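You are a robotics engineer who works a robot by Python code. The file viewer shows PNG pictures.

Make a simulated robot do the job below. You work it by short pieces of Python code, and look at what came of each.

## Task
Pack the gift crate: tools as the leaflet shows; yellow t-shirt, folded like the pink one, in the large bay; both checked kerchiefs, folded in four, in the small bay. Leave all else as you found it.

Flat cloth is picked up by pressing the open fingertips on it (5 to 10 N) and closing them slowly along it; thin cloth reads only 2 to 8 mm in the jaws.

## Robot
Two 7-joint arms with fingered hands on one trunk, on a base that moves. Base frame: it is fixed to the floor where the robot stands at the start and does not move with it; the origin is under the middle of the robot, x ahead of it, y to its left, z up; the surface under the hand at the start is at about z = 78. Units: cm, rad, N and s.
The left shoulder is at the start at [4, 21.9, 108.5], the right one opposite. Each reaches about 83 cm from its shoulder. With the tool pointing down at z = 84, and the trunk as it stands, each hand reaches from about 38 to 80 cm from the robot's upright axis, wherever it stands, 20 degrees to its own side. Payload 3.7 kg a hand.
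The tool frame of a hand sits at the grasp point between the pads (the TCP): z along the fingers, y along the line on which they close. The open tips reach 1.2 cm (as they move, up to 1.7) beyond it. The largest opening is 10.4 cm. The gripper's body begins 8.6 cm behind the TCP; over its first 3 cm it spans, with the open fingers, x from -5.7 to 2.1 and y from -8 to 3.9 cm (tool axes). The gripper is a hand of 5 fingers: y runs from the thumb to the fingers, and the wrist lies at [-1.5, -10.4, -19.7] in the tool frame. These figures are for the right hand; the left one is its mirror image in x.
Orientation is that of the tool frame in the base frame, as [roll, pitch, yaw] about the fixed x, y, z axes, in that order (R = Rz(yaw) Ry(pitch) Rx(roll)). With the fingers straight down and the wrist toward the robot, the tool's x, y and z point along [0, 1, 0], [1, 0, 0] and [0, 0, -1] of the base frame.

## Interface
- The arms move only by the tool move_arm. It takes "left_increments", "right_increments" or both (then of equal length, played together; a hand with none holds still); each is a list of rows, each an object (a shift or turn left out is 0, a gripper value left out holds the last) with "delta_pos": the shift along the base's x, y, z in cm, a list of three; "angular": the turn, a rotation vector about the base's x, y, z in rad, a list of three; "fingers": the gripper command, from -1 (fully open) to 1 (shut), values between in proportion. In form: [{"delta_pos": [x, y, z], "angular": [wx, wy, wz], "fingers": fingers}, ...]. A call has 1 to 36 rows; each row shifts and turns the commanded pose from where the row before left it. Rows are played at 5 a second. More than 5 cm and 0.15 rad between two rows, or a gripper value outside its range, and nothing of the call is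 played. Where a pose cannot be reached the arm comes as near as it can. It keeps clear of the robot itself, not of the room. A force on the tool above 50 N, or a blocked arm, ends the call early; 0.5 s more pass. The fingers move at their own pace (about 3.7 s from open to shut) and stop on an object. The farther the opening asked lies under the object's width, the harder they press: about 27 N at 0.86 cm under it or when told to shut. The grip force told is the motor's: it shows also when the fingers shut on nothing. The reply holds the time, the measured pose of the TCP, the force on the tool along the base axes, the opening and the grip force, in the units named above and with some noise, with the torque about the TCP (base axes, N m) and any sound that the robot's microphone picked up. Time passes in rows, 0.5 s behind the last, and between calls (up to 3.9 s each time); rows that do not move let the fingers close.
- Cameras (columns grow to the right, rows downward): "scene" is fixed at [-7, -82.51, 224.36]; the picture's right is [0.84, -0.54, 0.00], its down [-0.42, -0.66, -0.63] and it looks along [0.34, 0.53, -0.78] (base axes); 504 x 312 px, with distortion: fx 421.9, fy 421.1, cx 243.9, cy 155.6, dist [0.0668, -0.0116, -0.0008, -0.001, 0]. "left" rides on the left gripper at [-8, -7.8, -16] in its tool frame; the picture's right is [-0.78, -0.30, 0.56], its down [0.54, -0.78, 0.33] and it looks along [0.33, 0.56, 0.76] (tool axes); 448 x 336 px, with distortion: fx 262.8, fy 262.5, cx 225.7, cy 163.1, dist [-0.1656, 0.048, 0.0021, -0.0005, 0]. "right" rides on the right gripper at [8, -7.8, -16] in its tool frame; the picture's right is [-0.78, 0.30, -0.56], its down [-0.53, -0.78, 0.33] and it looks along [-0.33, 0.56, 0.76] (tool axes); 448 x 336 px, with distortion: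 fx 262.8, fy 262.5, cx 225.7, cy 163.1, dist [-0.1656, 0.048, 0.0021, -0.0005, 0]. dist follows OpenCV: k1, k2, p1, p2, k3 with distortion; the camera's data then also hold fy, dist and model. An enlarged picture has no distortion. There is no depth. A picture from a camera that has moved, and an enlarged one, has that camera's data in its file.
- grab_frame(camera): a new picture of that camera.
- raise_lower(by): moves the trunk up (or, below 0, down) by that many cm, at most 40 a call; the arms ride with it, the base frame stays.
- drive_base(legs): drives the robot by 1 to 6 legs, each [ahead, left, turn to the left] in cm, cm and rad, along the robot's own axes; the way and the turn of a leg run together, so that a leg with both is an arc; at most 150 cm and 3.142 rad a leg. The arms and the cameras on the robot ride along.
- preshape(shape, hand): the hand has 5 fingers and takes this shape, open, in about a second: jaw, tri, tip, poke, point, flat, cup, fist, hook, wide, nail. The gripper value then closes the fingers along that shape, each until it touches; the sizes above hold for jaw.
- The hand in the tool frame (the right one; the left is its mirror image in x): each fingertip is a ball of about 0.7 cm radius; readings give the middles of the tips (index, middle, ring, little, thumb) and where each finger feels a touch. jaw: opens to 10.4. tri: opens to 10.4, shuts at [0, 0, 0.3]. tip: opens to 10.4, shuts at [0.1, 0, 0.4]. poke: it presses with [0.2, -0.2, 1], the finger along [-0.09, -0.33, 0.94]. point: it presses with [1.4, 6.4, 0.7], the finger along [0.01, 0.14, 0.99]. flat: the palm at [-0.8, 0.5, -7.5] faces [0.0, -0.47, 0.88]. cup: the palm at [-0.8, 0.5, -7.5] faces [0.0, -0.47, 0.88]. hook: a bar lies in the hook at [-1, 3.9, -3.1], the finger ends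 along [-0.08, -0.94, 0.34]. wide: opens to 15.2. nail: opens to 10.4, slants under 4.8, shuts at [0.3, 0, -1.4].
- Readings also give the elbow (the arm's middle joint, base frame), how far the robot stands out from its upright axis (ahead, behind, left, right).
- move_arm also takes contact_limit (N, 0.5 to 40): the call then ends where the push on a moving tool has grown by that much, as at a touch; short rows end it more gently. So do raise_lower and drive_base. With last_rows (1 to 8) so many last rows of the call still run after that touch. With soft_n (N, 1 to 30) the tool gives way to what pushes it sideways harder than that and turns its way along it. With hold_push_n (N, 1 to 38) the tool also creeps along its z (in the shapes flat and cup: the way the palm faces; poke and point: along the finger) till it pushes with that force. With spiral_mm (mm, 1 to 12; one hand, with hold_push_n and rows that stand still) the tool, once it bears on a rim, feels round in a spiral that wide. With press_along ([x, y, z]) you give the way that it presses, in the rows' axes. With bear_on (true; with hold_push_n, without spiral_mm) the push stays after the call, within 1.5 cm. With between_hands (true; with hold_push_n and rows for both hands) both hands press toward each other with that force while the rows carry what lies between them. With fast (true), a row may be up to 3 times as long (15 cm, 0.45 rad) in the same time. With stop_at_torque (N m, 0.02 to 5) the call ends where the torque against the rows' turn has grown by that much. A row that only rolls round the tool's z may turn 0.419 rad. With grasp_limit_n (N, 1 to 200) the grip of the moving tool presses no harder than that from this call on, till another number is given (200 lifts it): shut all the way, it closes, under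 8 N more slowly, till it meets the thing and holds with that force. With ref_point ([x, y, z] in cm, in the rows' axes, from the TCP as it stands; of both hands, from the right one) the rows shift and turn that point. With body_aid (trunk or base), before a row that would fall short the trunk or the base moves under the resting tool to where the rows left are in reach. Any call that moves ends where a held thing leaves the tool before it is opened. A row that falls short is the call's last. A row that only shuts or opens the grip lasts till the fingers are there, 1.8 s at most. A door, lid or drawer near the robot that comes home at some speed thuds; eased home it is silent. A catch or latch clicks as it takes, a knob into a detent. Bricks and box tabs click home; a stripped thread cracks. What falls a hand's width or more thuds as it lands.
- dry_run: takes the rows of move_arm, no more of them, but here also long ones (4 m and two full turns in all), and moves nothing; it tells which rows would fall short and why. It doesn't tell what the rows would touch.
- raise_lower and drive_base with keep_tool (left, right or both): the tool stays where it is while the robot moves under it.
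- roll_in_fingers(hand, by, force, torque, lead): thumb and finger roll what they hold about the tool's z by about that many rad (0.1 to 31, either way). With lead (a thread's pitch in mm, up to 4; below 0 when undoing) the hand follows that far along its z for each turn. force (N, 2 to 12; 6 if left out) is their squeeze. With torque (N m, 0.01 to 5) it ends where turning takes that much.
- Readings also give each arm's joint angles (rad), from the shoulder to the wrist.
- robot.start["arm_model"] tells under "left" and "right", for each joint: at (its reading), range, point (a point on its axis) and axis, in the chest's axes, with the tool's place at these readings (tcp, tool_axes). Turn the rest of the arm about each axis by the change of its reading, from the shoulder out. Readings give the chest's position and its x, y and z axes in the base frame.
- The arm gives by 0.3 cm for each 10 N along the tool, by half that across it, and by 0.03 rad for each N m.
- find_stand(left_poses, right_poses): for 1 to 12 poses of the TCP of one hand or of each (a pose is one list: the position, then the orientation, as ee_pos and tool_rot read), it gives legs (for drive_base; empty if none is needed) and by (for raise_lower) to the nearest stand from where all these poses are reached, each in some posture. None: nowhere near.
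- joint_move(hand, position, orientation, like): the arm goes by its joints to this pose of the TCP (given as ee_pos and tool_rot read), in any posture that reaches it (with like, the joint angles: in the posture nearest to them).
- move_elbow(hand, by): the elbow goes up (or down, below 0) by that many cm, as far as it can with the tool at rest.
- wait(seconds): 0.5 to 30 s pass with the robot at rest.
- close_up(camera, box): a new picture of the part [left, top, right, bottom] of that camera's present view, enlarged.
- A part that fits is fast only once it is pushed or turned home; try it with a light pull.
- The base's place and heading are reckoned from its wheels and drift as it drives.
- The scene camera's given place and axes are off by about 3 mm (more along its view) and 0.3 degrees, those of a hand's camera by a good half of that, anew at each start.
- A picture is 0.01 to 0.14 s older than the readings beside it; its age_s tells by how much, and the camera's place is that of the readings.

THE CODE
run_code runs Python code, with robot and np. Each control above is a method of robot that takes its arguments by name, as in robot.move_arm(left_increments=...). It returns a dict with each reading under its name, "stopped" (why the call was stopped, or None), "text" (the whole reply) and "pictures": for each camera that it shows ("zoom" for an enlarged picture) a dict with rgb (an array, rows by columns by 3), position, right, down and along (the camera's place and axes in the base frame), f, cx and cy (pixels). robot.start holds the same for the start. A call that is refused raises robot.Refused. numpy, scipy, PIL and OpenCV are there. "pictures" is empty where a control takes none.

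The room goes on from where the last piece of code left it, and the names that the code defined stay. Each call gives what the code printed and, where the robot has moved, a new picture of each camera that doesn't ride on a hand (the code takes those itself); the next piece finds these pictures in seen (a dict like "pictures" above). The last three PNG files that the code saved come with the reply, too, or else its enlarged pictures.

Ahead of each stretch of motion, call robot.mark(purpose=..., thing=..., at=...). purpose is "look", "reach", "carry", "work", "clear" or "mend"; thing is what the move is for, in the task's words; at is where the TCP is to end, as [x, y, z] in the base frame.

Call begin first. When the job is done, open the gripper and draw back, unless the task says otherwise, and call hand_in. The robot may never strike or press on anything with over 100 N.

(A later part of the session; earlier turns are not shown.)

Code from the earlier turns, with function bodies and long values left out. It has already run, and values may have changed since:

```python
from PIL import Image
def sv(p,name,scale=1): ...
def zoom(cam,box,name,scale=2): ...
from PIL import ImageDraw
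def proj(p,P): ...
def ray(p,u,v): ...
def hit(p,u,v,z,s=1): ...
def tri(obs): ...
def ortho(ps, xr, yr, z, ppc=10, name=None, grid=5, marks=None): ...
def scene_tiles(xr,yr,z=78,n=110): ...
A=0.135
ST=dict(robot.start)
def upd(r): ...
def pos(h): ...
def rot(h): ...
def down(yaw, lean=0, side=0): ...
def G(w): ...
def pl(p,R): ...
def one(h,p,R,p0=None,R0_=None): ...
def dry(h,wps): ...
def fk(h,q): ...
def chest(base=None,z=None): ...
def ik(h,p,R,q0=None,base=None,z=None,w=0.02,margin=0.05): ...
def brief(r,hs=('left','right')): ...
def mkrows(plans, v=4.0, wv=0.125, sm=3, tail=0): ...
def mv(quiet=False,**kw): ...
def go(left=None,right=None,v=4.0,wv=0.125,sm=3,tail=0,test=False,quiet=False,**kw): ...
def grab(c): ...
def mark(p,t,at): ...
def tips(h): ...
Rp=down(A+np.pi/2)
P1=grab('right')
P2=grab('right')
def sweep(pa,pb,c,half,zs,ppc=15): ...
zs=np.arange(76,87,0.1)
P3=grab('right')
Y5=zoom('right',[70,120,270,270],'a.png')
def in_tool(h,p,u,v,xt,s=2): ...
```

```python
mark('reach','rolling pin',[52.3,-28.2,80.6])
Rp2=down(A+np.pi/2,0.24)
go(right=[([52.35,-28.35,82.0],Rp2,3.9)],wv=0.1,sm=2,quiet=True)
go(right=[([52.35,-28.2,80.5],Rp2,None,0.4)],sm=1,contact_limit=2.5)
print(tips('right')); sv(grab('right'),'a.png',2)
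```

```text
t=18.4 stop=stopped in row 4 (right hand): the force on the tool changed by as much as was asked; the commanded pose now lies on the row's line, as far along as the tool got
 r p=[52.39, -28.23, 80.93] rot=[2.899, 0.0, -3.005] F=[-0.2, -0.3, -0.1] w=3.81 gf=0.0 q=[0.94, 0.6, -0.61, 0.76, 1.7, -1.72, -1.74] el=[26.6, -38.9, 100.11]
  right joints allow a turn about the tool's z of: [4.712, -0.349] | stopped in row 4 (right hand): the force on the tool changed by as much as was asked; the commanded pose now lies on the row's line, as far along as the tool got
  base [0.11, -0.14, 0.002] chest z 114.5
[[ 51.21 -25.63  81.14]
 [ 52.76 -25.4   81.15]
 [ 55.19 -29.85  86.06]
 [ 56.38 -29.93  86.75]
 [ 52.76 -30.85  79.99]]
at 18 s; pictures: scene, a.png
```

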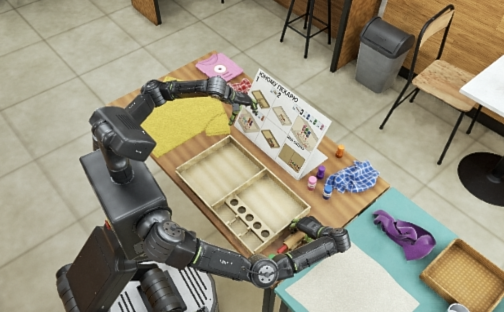

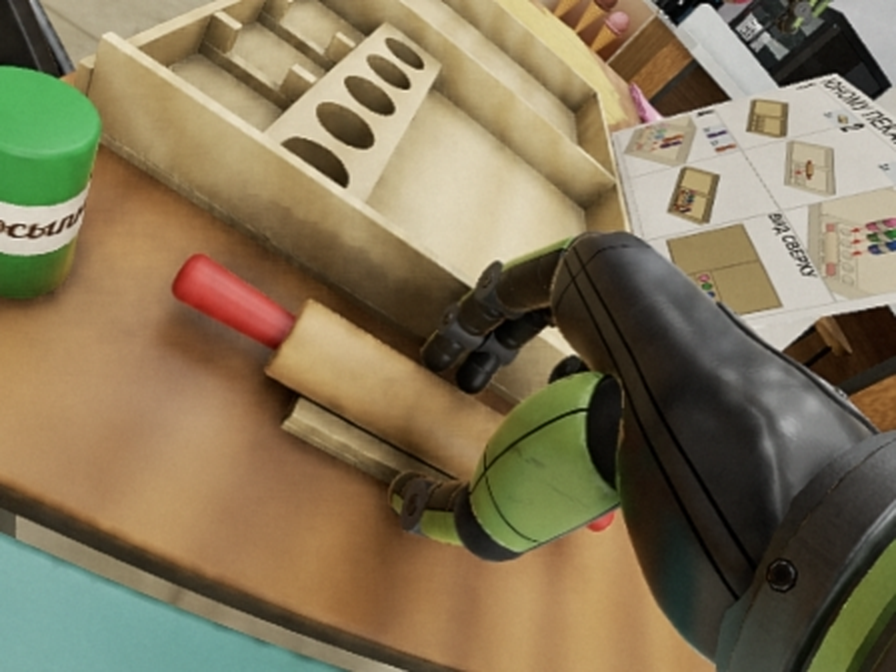

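```python
def grip(h,w,lim=None,n=1,**kw):
    if lim: kw['grasp_limit_n']=lim
    return mv(**{h+'_increments':[{'fingers':G(w)}]*n},**kw)
r=grip('right',0,10,2); print(tips('right'))
sv(grab('right'),'a.png',2)
```

```text
t=20.0 stop=None
 r p=[52.41, -28.2, 81.1] rot=[2.899, 0.002, -3.006] F=[-0.9, 0.5, 3.7] w=2.73 gf=10.5 q=[0.94, 0.6, -0.61, 0.76, 1.7, -1.72, -1.73] el=[26.6, -38.9, 100.11]
  right_touch: [[0.73, 1.37, 0.45], [-0.93, 1.45, 0.52], -, -, [-0.3, -1.98, 0.68]] | right joints allow a turn about the tool's z of: [4.712, -0.349]
  base [0.11, -0.14, 0.002] chest z 114.5
[[ 51.29 -26.46  81.21]
 [ 53.09 -26.22  81.23]
 [ 55.17 -29.97  86.91]
 [ 56.23 -30.05  87.55]
 [ 52.77 -30.15  80.37]]
at 20 s; pictures: scene, a.png
```

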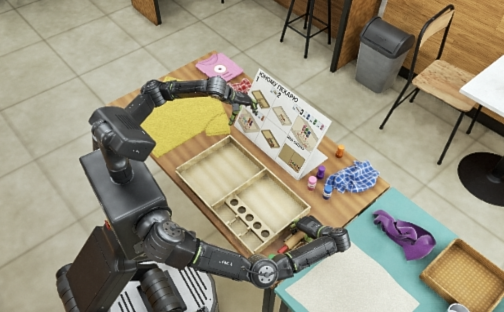

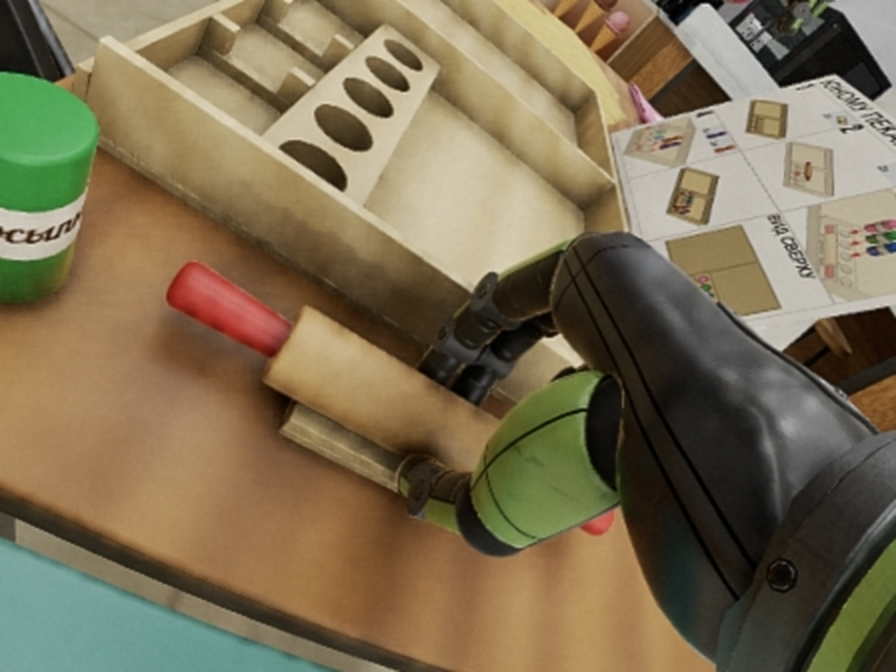

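```python
CR=np.array([35.45,-12.1,0])
mark('carry','rolling pin',[35.4,-12.2,81.5])
r=go(right=[(pos('right')+[0,-0.1,2.5],None,None,0.8)],sm=2)
print(ST['right_fingertips'])
if ST['right_grip_width']>2.3:
    wp=[([52.2,-28.0,89],Rp2),([44,-21,91],down(A+0.8,0.1)),([35.4,-12.3,88],down(A))]
    go(right=wp,test=True)
```

```text
t=21.4 stop=None
 r p=[52.37, -28.36, 83.52] rot=[2.904, -0.003, -3.006] F=[-0.3, 0.4, -0.8] w=2.69 gf=10.4 q=[0.95, 0.62, -0.6, 0.83, 1.71, -1.74, -1.66] el=[26.49, -39.6, 100.59]
  right_touch: [[0.88, 1.52, 0.46], [-0.96, 1.39, 0.45], -, -, [0.04, -1.6, 0.27]] | right joints allow a turn about the tool's z of: [4.712, -0.524]
  base [0.11, -0.14, 0.002] chest z 114.5
[[0.82, 1.83, 0.37], [-0.94, 1.85, 0.33], [-2.53, -0.49, -6.6], [-3.7, -0.52, -6.95], [-0.09, -2.1, 0.23]]
17 rows: every row is in reach
right fingertips at the last pose, as now bent (base frame): [[37.1, -11.2, 87.5], [37.4, -12.9, 87.5], [35.3, -14.8, 94.5], [35.4, -15.9, 94.9], [33.3, -12.5, 87.7]]
at 21 s; pictures: scene
```

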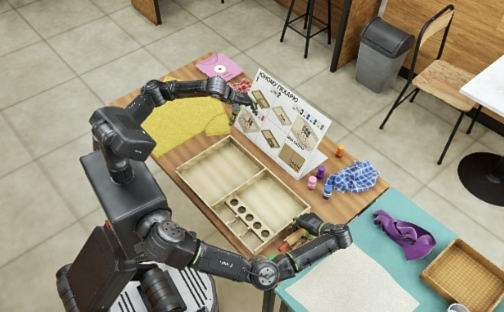

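```python
go(right=wp)
P4=grab('right'); sv(P4,'a.png',2); print(ST['right_fingertips'])
ortho([P4],(26,50),(-28,4),80.8,28,'b.png',grid=2)
```

```text
t=26.0 stop=None
 r p=[35.43, -12.24, 87.89] rot=[-3.14, 0.005, 1.7] F=[0.1, -0.2, -0.6] w=2.55 gf=9.4 q=[0.53, 0.62, -0.8, 2.5, 0.39, -1.87, 0.96] el=[18.7, -39.1, 92.3]
  right_touch: [[0.89, 1.33, 0.52], [-0.86, 1.38, 0.46], -, -, [-0.06, -1.6, 0.25]] | right joints allow a turn about the tool's z of: [0.175, -4.538]
  base [0.11, -0.14, 0.002] chest z 114.5
[[0.92, 1.73, 0.44], [-0.94, 1.85, 0.33], [-2.53, -0.49, -6.6], [-3.7, -0.52, -6.95], [-0.15, -2.08, 0.23]]
at 26 s; pictures: scene, a.png, b.png
```

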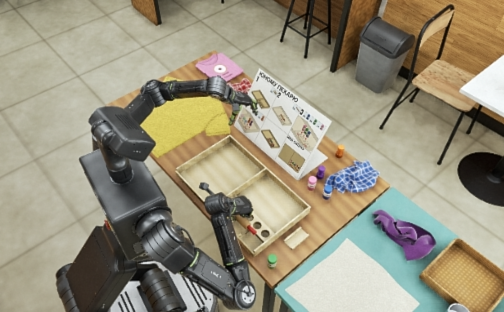

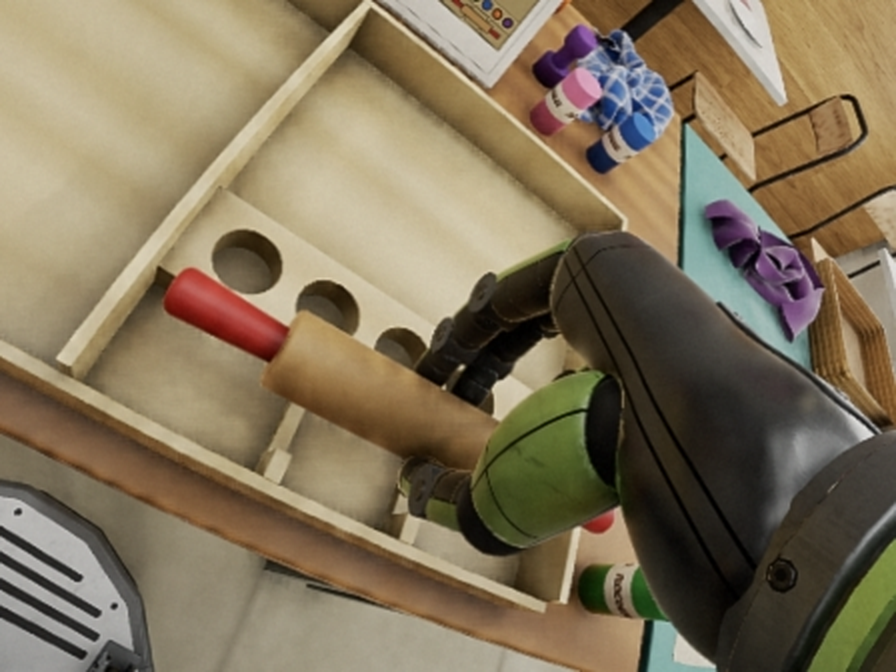

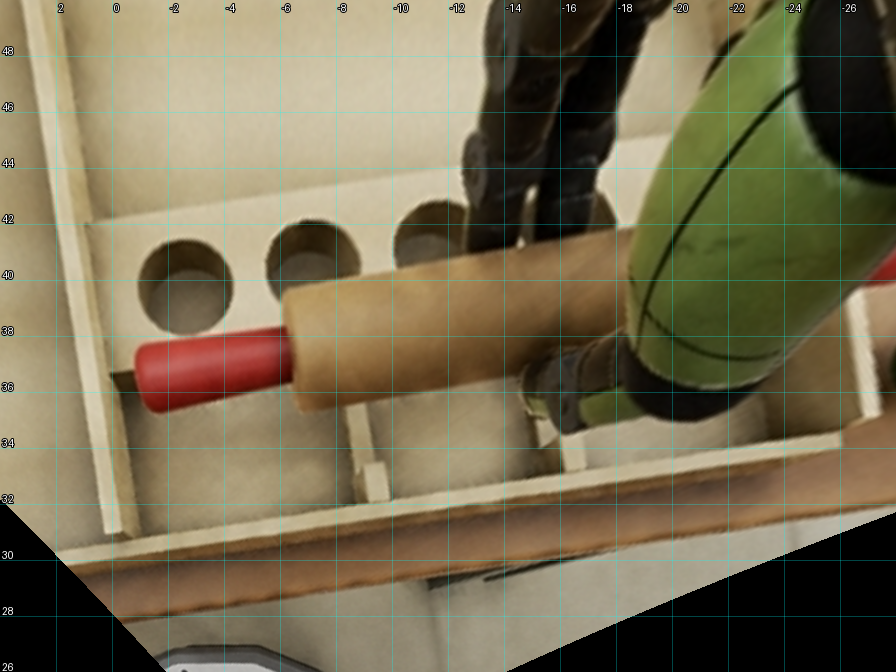

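```python
Y6=zoom('right',[60,100,330,300],'a.png')
ortho([P4,Y6],(28,44),(-26,2),87.05,32,'b.png',grid=1)
print(sweep(P4,P1,(39.8,-2.6),2.2,zs),sweep(P4,P1,(32.8,-9.3),0.9,zs))
```

```text
(np.float64(81.1), np.float64(0.871)) (np.float64(81.3), np.float64(0.789))
at 26 s; pictures: a.png, b.png
```

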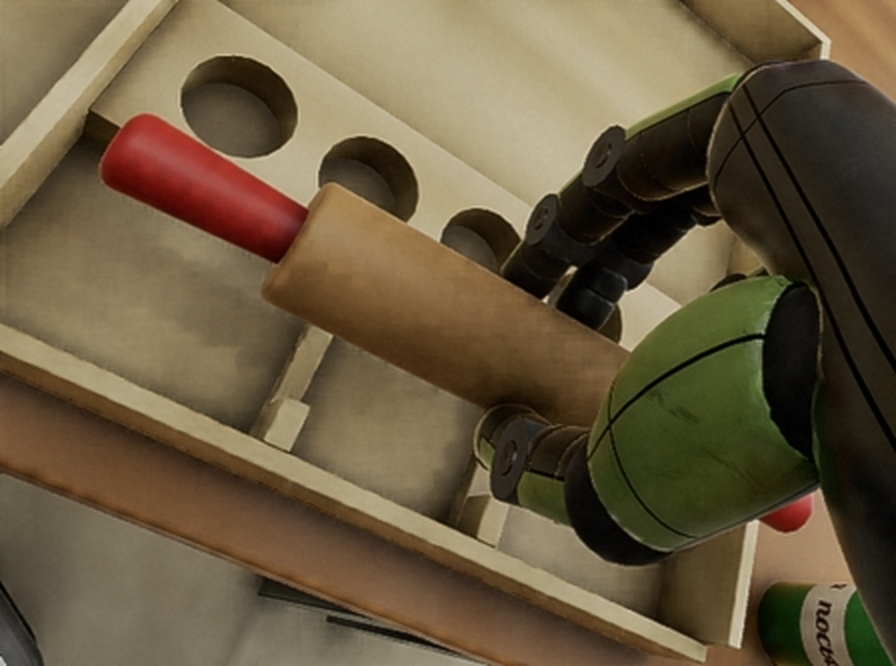

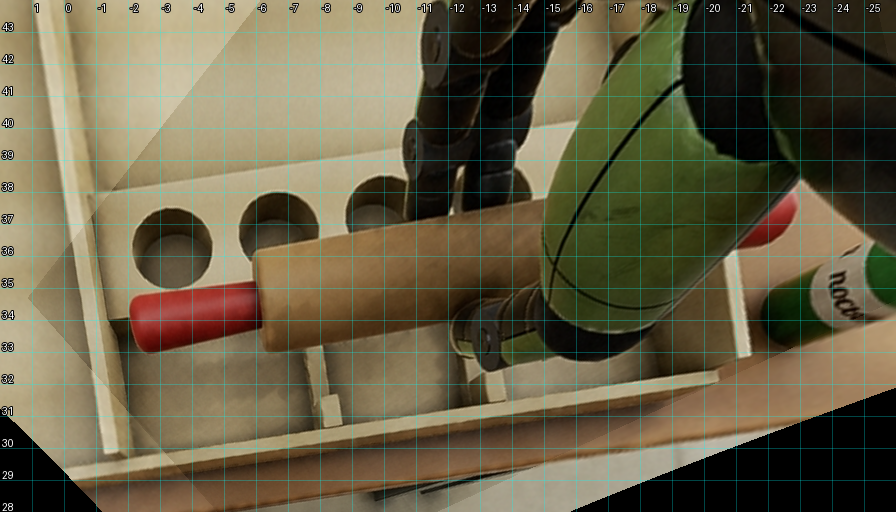

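```python
Rc=down(A-0.018)
go(right=[([35.3,-12.3,84],Rc)],sm=2,quiet=True)
go(right=[([35.3,-12.3,80.9],Rc,None,0.5)],sm=1,contact_limit=3)
print(ST['right_fingertips']);sv(grab('right'),'a.png',2)
```

```text
t=28.6 stop=stopped in row 7 (right hand): the force on the tool changed by as much as was asked; the commanded pose now lies on the row's line, as far along as the tool got
 r p=[35.36, -12.28, 81.84] rot=[3.138, -0.002, 1.691] F=[-0.3, -0.1, 0.2] w=2.55 gf=9.8 q=[0.38, 0.67, -0.88, 2.41, 0.22, -1.65, 0.97] el=[14.7, -40.49, 91.08]
  right_touch: [[0.94, 1.38, 0.48], [-0.96, 1.33, 0.46], -, -, [0.04, -1.57, 0.34]] | right joints allow a turn about the tool's z of: [0.349, -4.538] | stopped in row 7 (right hand): the force on the tool changed by as much as was asked; the commanded pose now lies on the row's line, as far along as the tool got
  base [0.11, -0.14, 0.002] chest z 114.5
[[0.92, 1.73, 0.44], [-0.94, 1.85, 0.33], [-2.53, -0.49, -6.6], [-3.7, -0.52, -6.95], [0.01, -2.1, 0.16]]
at 29 s; pictures: scene, a.png
```

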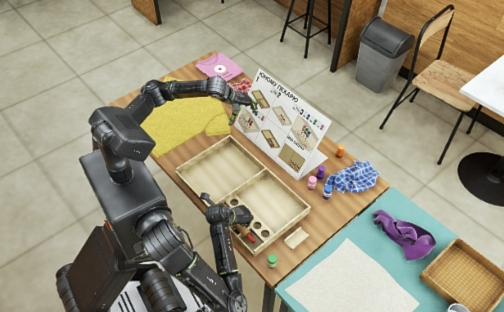

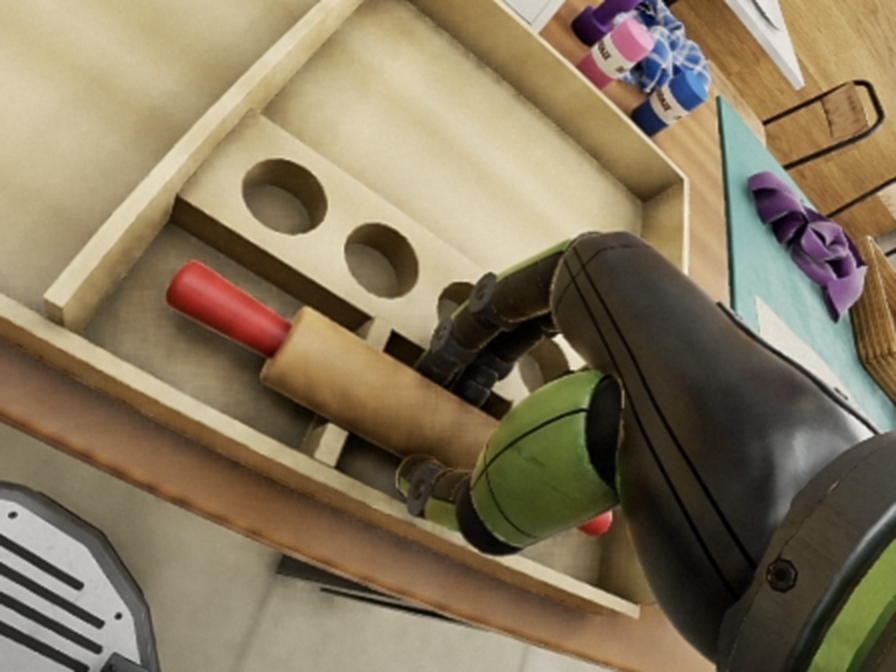

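```python
mark('clear','rolling pin',[35.4,-12.3,88])
grip('right',3.7,quiet=True)
mark('reach','green jar',[37.7,-31.7,84])
Rg=down(0.4)
go(right=[([35.5,-12.3,86],None,None,2.0),([36.5,-17,90.5],down(0.2),6.0),([37.7,-31.7,90],Rg)])
P5=grab('right'); sv(P5,'a.png',2)
ortho([P5],(28,50),(-38,-10),84.7,28,'b.png',grid=1)
```

```text
t=33.5 stop=None
 r p=[37.63, -31.58, 89.94] rot=[-3.131, -0.002, 1.963] F=[-0.1, -0.1, -0.1] w=6.05 gf=0.1 q=[-0.07, 1.75, -0.22, 2.28, 1.21, -0.64, 0.51] el=[6.29, -53.19, 119.7]
  right joints allow a turn about the tool's z of: [1.222, -0.175]
  base [0.11, -0.14, 0.002] chest z 114.6
at 33 s; pictures: scene, a.png, b.png
```

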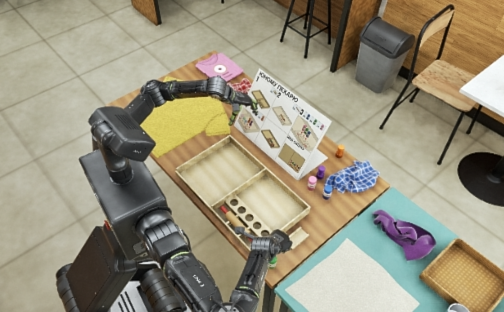

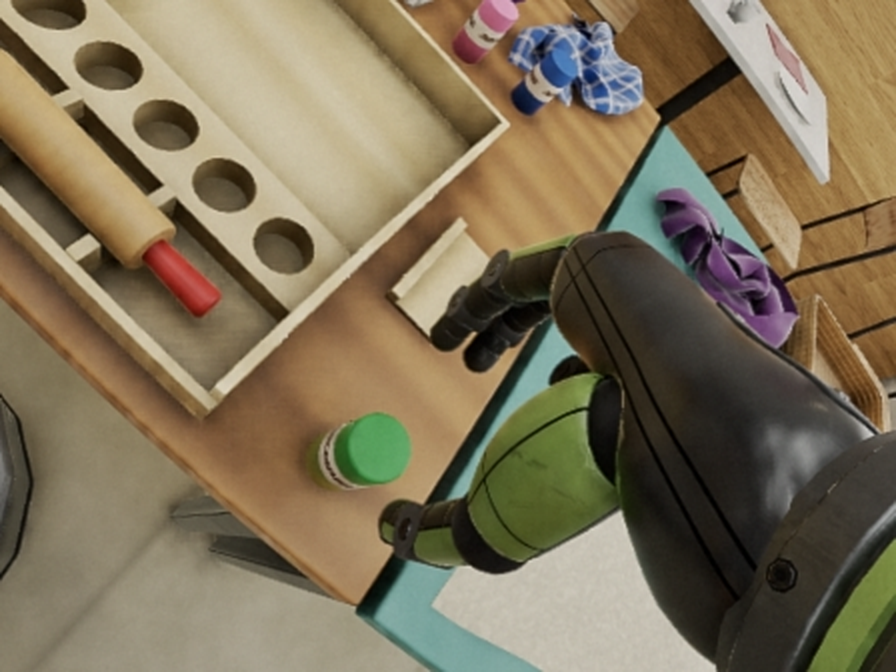

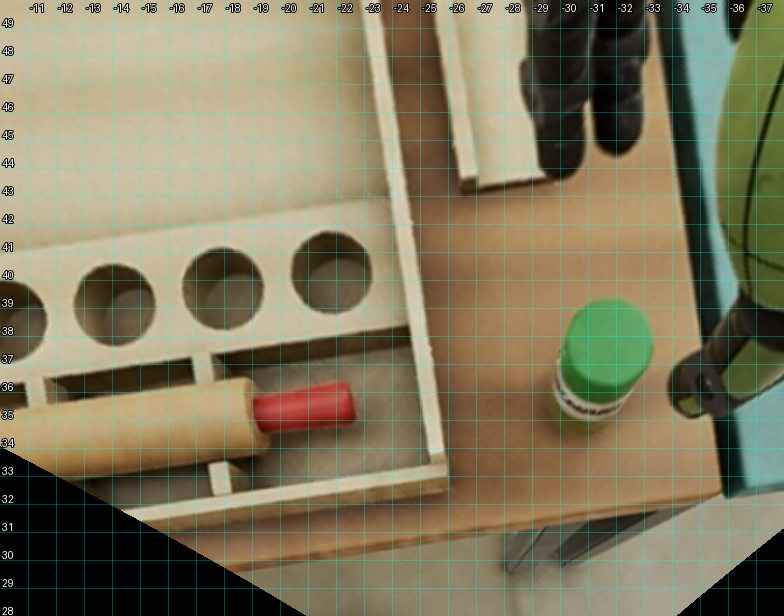

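```python
go(right=[([37.72,-31.8,84.0],Rg,None,2.0)],sm=2,quiet=True)
grip('right',0,10,2); print(ST['right_fingertips'])
HOLE=[np.array([39.8,-2.65,81.0])+i*4.62*np.array([np.sin(0.145),-np.cos(0.145),0]) for i in range(5)]
print(HOLE)
if ST['right_grip_width']>2.5:
    mark('carry','green jar',HOLE[1]+[0,0,3.5])
    go(right=[([37.7,-31.8,91],None,None,3.0),([39.5,-20,92],None),(HOLE[1]+[0,0,8],Rg)])
P6=grab('right'); sv(P6,'a.png',2)
```

```text
t=37.2 stop=None
 r p=[37.68, -31.82, 84.0] rot=[3.142, 0.0, 1.97] F=[0.0, 0.0, 0.1] w=2.45 gf=10.6 q=[-0.15, 1.51, -0.23, 2.22, 1.01, -0.7, 0.44] el=[5.59, -53.6, 112.1]
  right_touch: [[0.69, 1.24, 0.37], [-0.72, 1.28, 0.4], -, -, [-0.06, -1.72, 0.25]] | right joints allow a turn about the tool's z of: [1.396, -3.491]
  base [0.11, -0.14, 0.002] chest z 114.6
[[0.84, 1.77, 0.34], [-0.83, 1.82, 0.41], [-2.47, -0.73, -6.21], [-3.58, -0.78, -6.81], [0.0, -2.18, 0.3]]
[array([39.8 , -2.65, 81.  ]), array([40.47, -7.22, 81.  ]), array([ 41.14, -11.79,  81.  ]), array([ 41.8 , -16.36,  81.  ]), array([ 42.47, -20.94,  81.  ])]
at 37 s; pictures: scene, a.png
```

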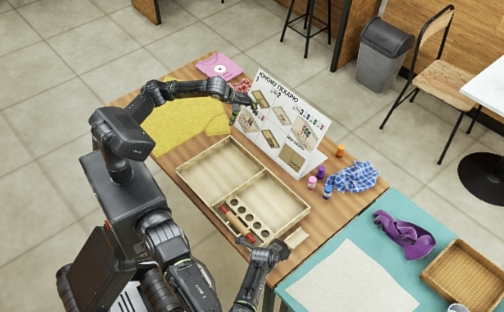

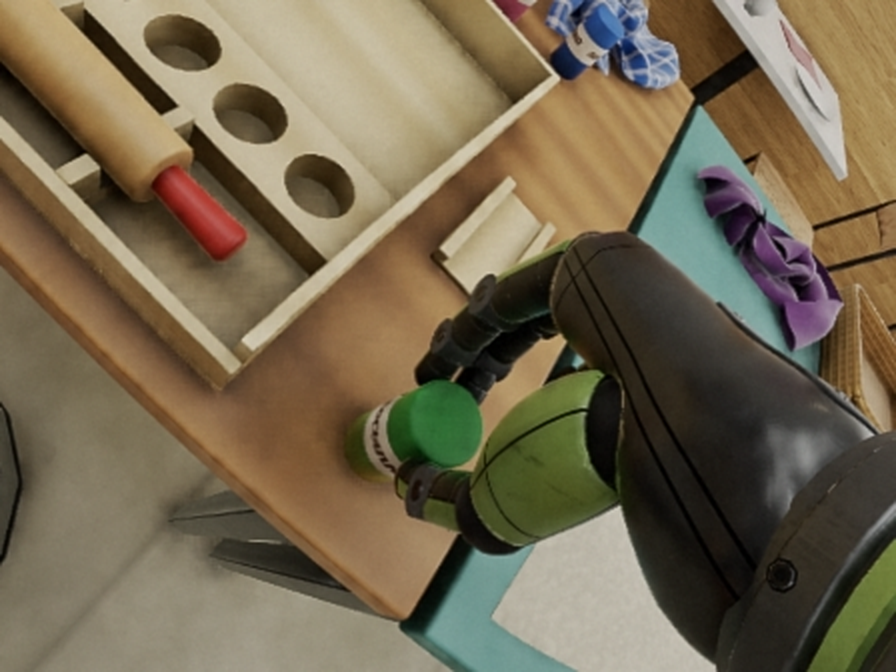

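```python
mark('carry','green jar',HOLE[1]+[0,0,3.5])
go(right=[([37.7,-31.8,91],None,None,3.0),([39.5,-20,92],None),(HOLE[1]+[0,0,10],Rg),(HOLE[1]+[0,0,7.5],Rg,None,1.5)])
def circ(im,p,c,r,col,s=2):
    d=ImageDraw.Draw(im); t=np.linspace(0,2*np.pi,41); P=np.asarray(c,float)+r*np.stack([np.cos(t),np.sin(t),0*t],1)
    d.line([tuple(x) for x in proj(p,P)*s+.5],fill=col,width=1)
def holeview(h='right',r=1.5,dz_top=0.7,dz_bot=-5.7,name='a.png',box=[110,130,290,290]):
    p=zoom(h,box,name); im=Image.open(name)
    for c in HOLE: circ(im,p,c,1.7,(255,0,0))
    circ(im,p,pos(h)+[0,0,dz_top],r,(0,255,255)); circ(im,p,pos(h)+[0,0,dz_bot],r,(255,255,0)); im.save(name); return p
Y=holeview()
```

```text
t=41.4 stop=None
 r p=[40.43, -7.26, 88.49] rot=[-3.141, 0.005, 1.974] F=[0.1, 0.2, -0.4] w=2.2 gf=10.3 q=[0.73, 0.56, -0.9, 2.27, 0.57, -1.65, 0.78] el=[23.39, -37.59, 94.89]
  right_touch: [[0.7, 1.38, 0.45], [-0.67, 1.27, 0.51], -, -, [0.1, -1.74, 0.43]] | right joints allow a turn about the tool's z of: [0.524, -4.014]
  base [0.11, -0.14, 0.002] chest z 114.5
at 41 s; pictures: scene, a.png
```

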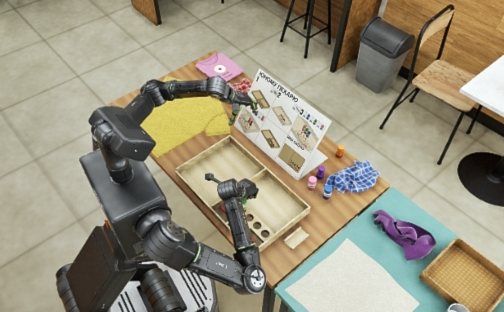

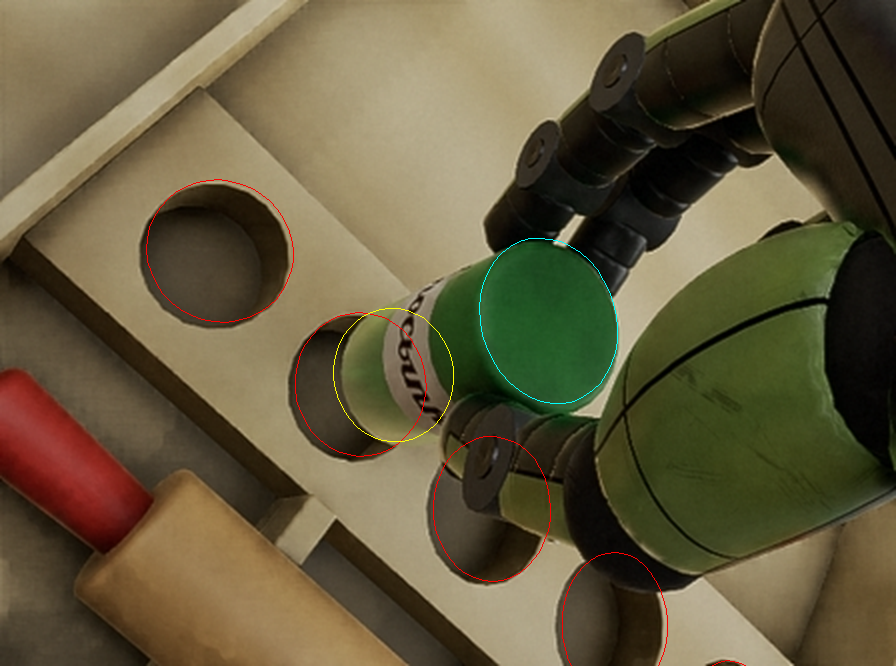

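```python
for hh in HOLE: hh+= [-0.14,0.02,0]
go(right=[(HOLE[1]+[0,0.03,6.8],Rg,None,0.6),(HOLE[1]+[0,0.03,3.1],Rg,None,0.5)],sm=1,contact_limit=3)
Y=holeview()
```

```text
t=43.9 stop=stopped in row 9 (right hand): the force on the tool changed by as much as was asked; the commanded pose now lies on the row's line, as far along as the tool got
 r p=[40.41, -7.2, 84.66] rot=[3.137, 0.0, 1.974] F=[0.0, 0.4, -0.3] w=2.34 gf=10.4 q=[0.64, 0.59, -0.94, 2.24, 0.48, -1.53, 0.76] el=[21.3, -38.2, 93.49]
  right_touch: [[0.64, 1.31, 0.36], [-0.62, 1.23, 0.35], -, -, [-0.04, -1.62, 0.36]] | right joints allow a turn about the tool's z of: [0.698, -4.014] | stopped in row 9 (right hand): the force on the tool changed by as much as was asked; the commanded pose now lies on the row's line, as far along as the tool got
  base [0.11, -0.14, 0.002] chest z 114.5
at 44 s; pictures: scene, a.png
```

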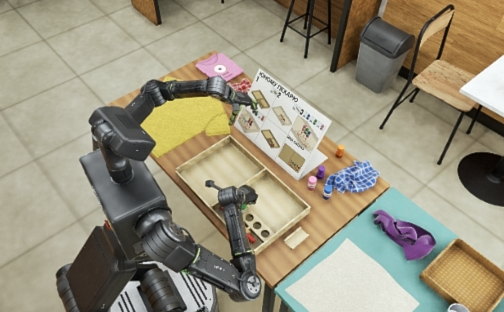

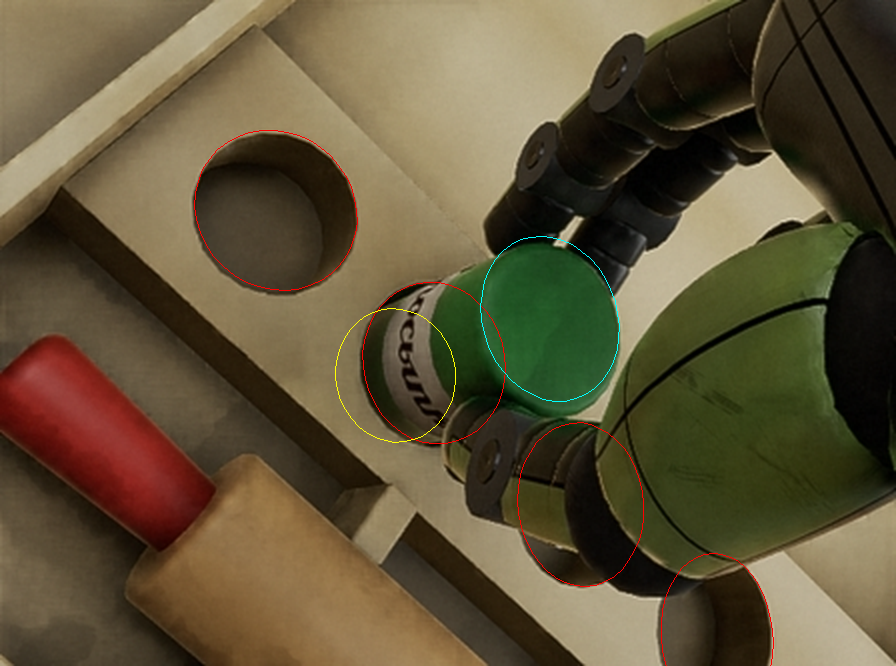

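```python
mark('clear','green jar',HOLE[1]+[0,0,8])
grip('right',4.6,quiet=True)
mark('reach','pink jar',[70.5,-12.5,84.1])
Rk=down(-0.25)
wp=[(pos('right')+[0,0,4],None,None,2.0),([50,-9.5,92],down(0.2),5.2),([70.3,-12.5,91],Rk),([70.5,-12.5,89],Rk,None,2)]
go(right=wp+[([70.5,-12.5,84],Rk)],test=True)
go(right=wp)
P7=grab('right'); sv(P7,'a.png',2)
ortho([P7],(62,84),(-26,-4),84.7,32,'b.png',grid=1)
```

```text
14 rows: every row is in reach
right fingertips at the last pose, as now bent (base frame): [[73.6, -12.5, 83.6], [73.3, -14.1, 83.6], [69.2, -14.7, 89.6], [68.9, -15.9, 90.4], [67.5, -11.7, 83.7]]
t=48.1 stop=None
 r p=[70.49, -12.53, 88.97] rot=[-3.135, -0.004, 1.321] F=[0.2, -0.4, 0.2] w=5.04 gf=0.0 q=[1.19, 0.12, -0.82, 0.87, 0.38, -1.32, 0.77] el=[33.89, -24.39, 104.0]
  right joints allow a turn about the tool's z of: [0.524, -1.047]
  base [0.11, -0.14, 0.002] chest z 114.5
at 48 s; pictures: scene, a.png, b.png
```

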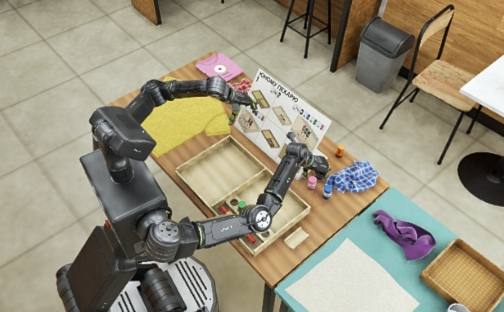

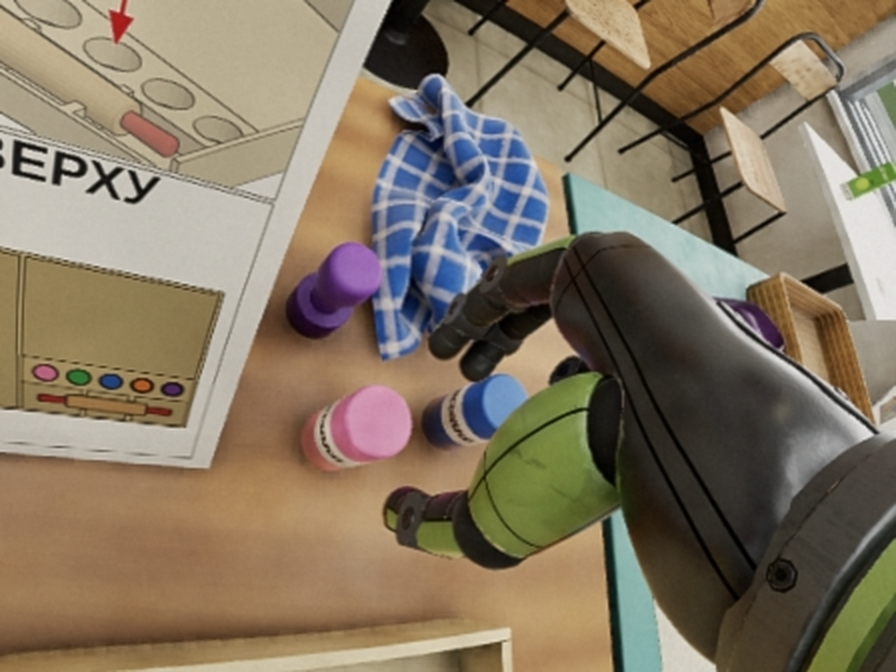

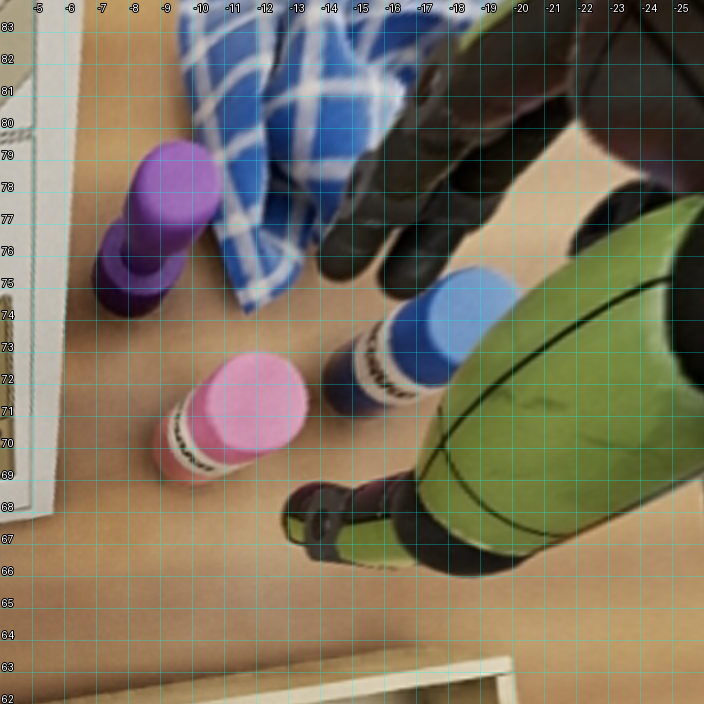

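```python
mark('reach','pink jar',[71.4,-12.0,84.0])
go(right=[([71.38,-12.0,87],Rk,None,2.0),([71.38,-12.0,84.0],Rk,None,1.5)],sm=2,quiet=True)
grip('right',0,10,2); print(ST['right_fingertips'])
if ST['right_grip_width']>2.0:
    mark('carry','pink jar',HOLE[0]+[0,0,3.6])
    go(right=[([71.2,-12.0,91.5],None,None,3.0),([52,-5,93.5],down(0.2)),(HOLE[0]+[0,0,12],Rg),(HOLE[0]+[0,0,7.5],Rg,None,1.5)])
Y=holeview()
```

```text
t=51.8 stop=None
 r p=[71.37, -11.95, 83.94] rot=[3.14, 0.002, 1.321] F=[0.0, 0.0, 0.0] w=2.42 gf=9.9 q=[1.15, 0.07, -0.84, 0.72, 0.34, -1.17, 0.78] el=[33.6, -22.5, 102.89]
  right_touch: [[0.66, 1.37, 0.3], [-0.7, 1.34, 0.4], -, -, [-0.01, -1.75, 0.29]] | right joints allow a turn about the tool's z of: [0.349, -0.873]
  base [0.11, -0.14, 0.002] chest z 114.5
[[0.99, 1.91, 0.44], [-0.81, 1.84, 0.4], [-2.43, -0.78, -6.04], [-3.64, -0.63, -6.63], [0.0, -2.25, 0.31]]
t=55.5 stop=None
 r p=[39.6, -2.7, 88.55] rot=[-3.136, 0.0, 1.971] F=[-0.1, -0.2, -0.4] w=2.45 gf=10.1 q=[0.77, 0.42, -0.97, 2.23, 0.49, -1.74, 0.84] el=[25.4, -33.21, 93.99]
  right_touch: [[0.71, 1.43, 0.32], [-0.61, 1.4, 0.37], -, -, [0.05, -1.69, 0.26]] | right joints allow a turn about the tool's z of: [1.745, -4.014]
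  base [0.11, -0.14, 0.002] chest z 114.5
at 56 s; pictures: scene, a.png
```

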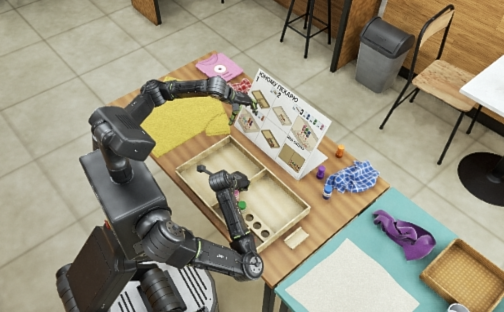

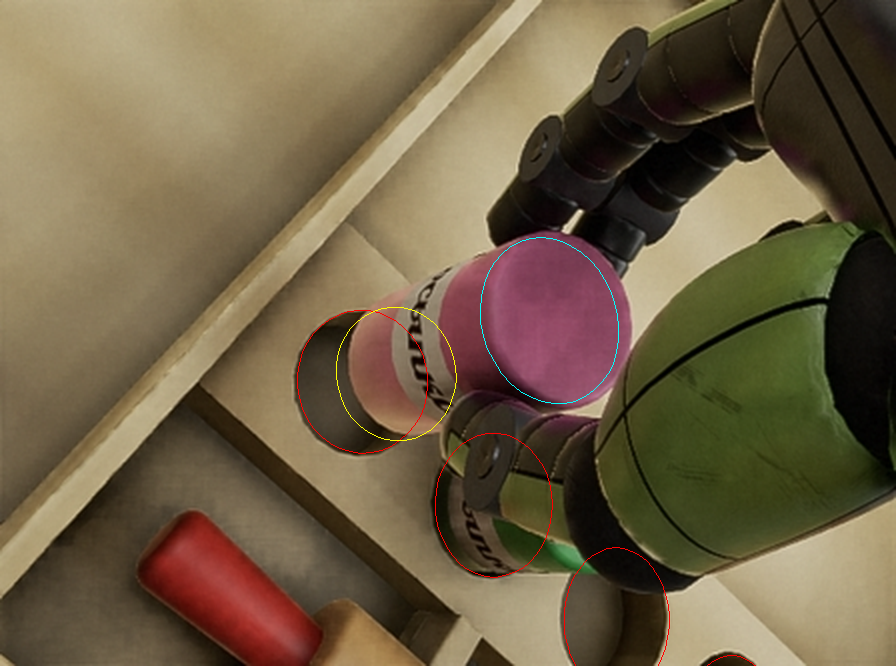

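```python
go(right=[(HOLE[0]+[-0.1,0.0,6.8],Rg,None,0.6),(HOLE[0]+[-0.1,0.0,3.0],Rg,None,0.5)],sm=1,contact_limit=3)
Y=holeview()
```

```text
t=57.9 stop=None
 r p=[39.55, -2.61, 84.18] rot=[3.136, 0.002, 1.97] F=[-0.5, 0.3, 2.4] w=2.45 gf=9.8 q=[0.68, 0.45, -1.03, 2.19, 0.38, -1.61, 0.83] el=[23.21, -34.1, 92.39]
  right_touch: [[0.71, 1.4, 0.24], [-0.59, 1.43, 0.48], -, -, [-0.05, -1.72, 0.37]] | right joints allow a turn about the tool's z of: [0.524, -4.014]
  base [0.11, -0.14, 0.002] chest z 114.5
at 58 s; pictures: scene, a.png
```

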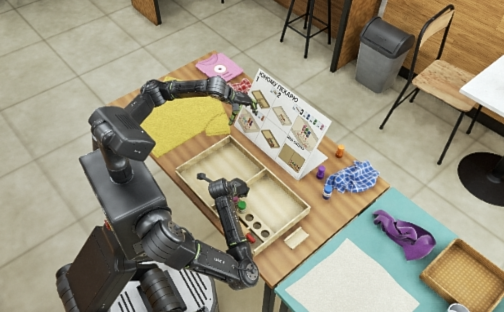

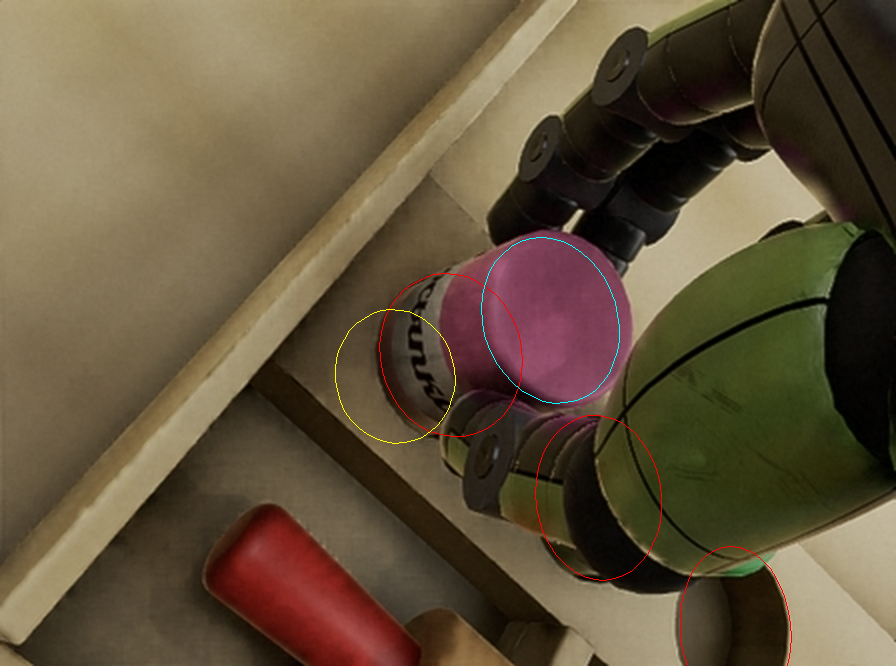

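```python
print('leg foot',hit(P5,172,516,0,2),hit(P5,208,550,0,2),hit(P4,265,565,0,2),hit(P4,305,586,0,2))
for z in (20,28): print('base',[hit(P4,u,v,z,2)[:2] for u,v in((0,482),(40,490),(90,527),(128,570),(150,640))])
Zb=zoom('scene',[120,235,330,312],'a.png')
for b in ([8,0,0],[12,0,0],[14,3,0],[14,0,0.135],[16,2,0.135]):
  for zc in (114.5,110):
    out=[]
    for nm,p,R in [('blue',[74,-18.9,84],down(0.2)),('h3',HOLE[2]+[0,0,3.5],down(0.5)),('h3up',HOLE[2]+[0,0,11],down(0.5)),('purp',[78.2,-9.6,84],down(0.3)),('h5',HOLE[4]+[0,0,3.5],down(0.6)),('h5up',HOLE[4]+[0,0,11],down(0.6)),('or',[92,-5.2,84],down(1.3,0,0.8)),('or',[92,-5.2,84],down(1.3,0,-0.8))]:
        out.append((nm,ik('right',p,R,[0.9,0.5,-0.9,1.6,0.6,-1.4,0.5],b,zc)[1]))
    print(b,zc,[(a,float(c)) for a,c in out])
print(down(1.3,0,0.8).as_matrix())
```

```text
leg foot [ 37.06 -32.37   0.  ] [ 37.93 -41.28   0.  ] [ 37.02 -32.18   0.  ] [ 37.59 -41.01   0.  ]
base [array([25.36,  8.76]), array([27.15,  4.37]), array([26.8 , -3.66]), array([ 24.9, -11.1]), array([ 19.09, -18.85])]
base [array([25.5 ,  7.42]), array([27.12,  3.44]), array([26.8 , -3.82]), array([ 25.09, -10.55]), array([ 19.82, -17.56])]
[8, 0, 0] 114.5 [('blue', 0.0), ('h3', 0.56), ('h3up', 2.08), ('purp', 0.01), ('h5', 0.0), ('h5up', 0.29), ('or', 22.09), ('or', 5.63)]
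[8, 0, 0] 110 [('blue', 0.0), ('h3', 1.72), ('h3up', 2.08), ('purp', 0.01), ('h5', 0.0), ('h5up', 0.36), ('or', 21.59), ('or', 4.69)]
[12, 0, 0] 114.5 [('blue', 0.0), ('h3', 3.36), ('h3up', 4.81), ('purp', 0.0), ('h5', 1.39), ('h5up', 2.88), ('or', 19.39), ('or', 2.17)]
[12, 0, 0] 110 [('blue', 0.0), ('h3', 4.5), ('h3up', 4.71), ('purp', 0.0), ('h5', 2.51), ('h5up', 2.91), ('or', 18.88), ('or', 1.28)]
[14, 3, 0] 114.5 [('blue', 0.0), ('h3', 4.9), ('h3up', 6.38), ('purp', 0.0), ('h5', 1.76), ('h5up', 3.27), ('or', 18.05), ('or', 0.15)]
[14, 3, 0] 110 [('blue', 0.0), ('h3', 6.06), ('h3up', 6.27), ('purp', 0.0), ('h5', 2.88), ('h5up', 3.33), ('or', 17.55), ('or', 0.03)]
[14, 0, 0.135] 114.5 [('blue', 0.0), ('h3', 6.74), ('h3up', 8.17), ('purp', 0.0), ('h5', 4.04), ('h5up', 5.69), ('or', 16.12), ('or', 0.02)]
[14, 0, 0.135] 110 [('blue', 0.0), ('h3', 7.89), ('h3up', 7.96), ('purp', 0.0), ('h5', 5.26), ('h5up', 5.75), ('or', 15.61), ('or', 0.02)]
[16, 2, 0.135] 114.5 [('blue', 0.0), ('h3', 8.07), ('h3up', 9.67), ('purp', 0.0), ('h5', 4.34), ('h5up', 6.08), ('or', 14.81), ('or', 0.02)]
[16, 2, 0.135] 110 [('blue', 0.0), ('h3', 9.33), ('h3up', 9.47), ('purp', 0.0), ('h5', 5.61), ('h5up', 6.2), ('or', 14.3), ('or', 0.01)]
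[[-0.67  0.27 -0.69]
 [ 0.19  0.96  0.19]
 [ 0.72  0.   -0.7 ]]
at 58 s; pictures: a.png
```

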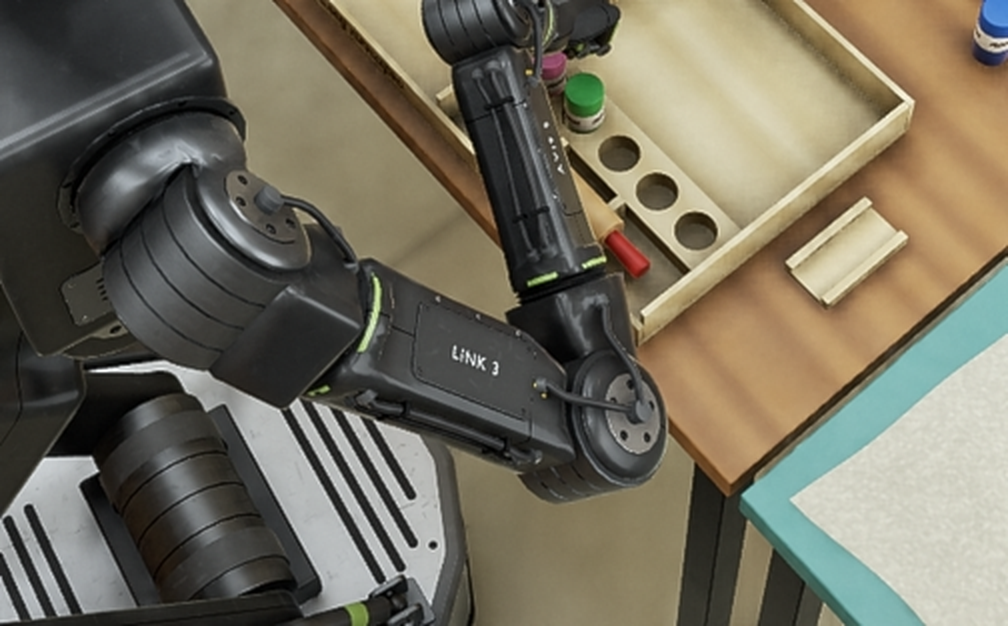

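```python
mark('clear','pink jar',HOLE[0]+[0,0,8])
grip('right',4.6,quiet=True)
mark('reach','blue jar',[74.0,-18.9,84.1])
Rb=down(0.0,0.09)
wp=[(pos('right')+[0,0,4.5],None,None,2.0),([50,-8,93],down(0.25),5.2),([73.5,-18.8,91],Rb),([74,-18.9,88.5],Rb,None,2)]
go(right=wp+[([74,-18.9,84],Rb)],test=True)
go(right=wp)
P8=grab('right'); sv(P8,'a.png',2)
ortho([P8],(66,88),(-28,-4),84.9,32,'b.png',grid=1)
```

```text
17 rows: every row is in reach
right fingertips at the last pose, as now bent (base frame): [[77.0, -18.0, 83.9], [77.1, -19.8, 83.9], [72.8, -21.5, 89.4], [72.6, -22.7, 90.1], [70.9, -19.0, 83.4]]
t=63.7 stop=None
 r p=[74.02, -18.9, 88.53] rot=[3.053, -0.005, 1.575] F=[0.2, -0.2, 0.0] w=5.08 gf=0.0 q=[1.18, 0.24, -0.75, 0.78, 0.55, -1.03, 0.35] el=[33.39, -28.0, 104.0]
  right joints allow a turn about the tool's z of: [0.698, -0.524]
  base [0.11, -0.14, 0.002] chest z 114.5
at 64 s; pictures: scene, a.png, b.png
```

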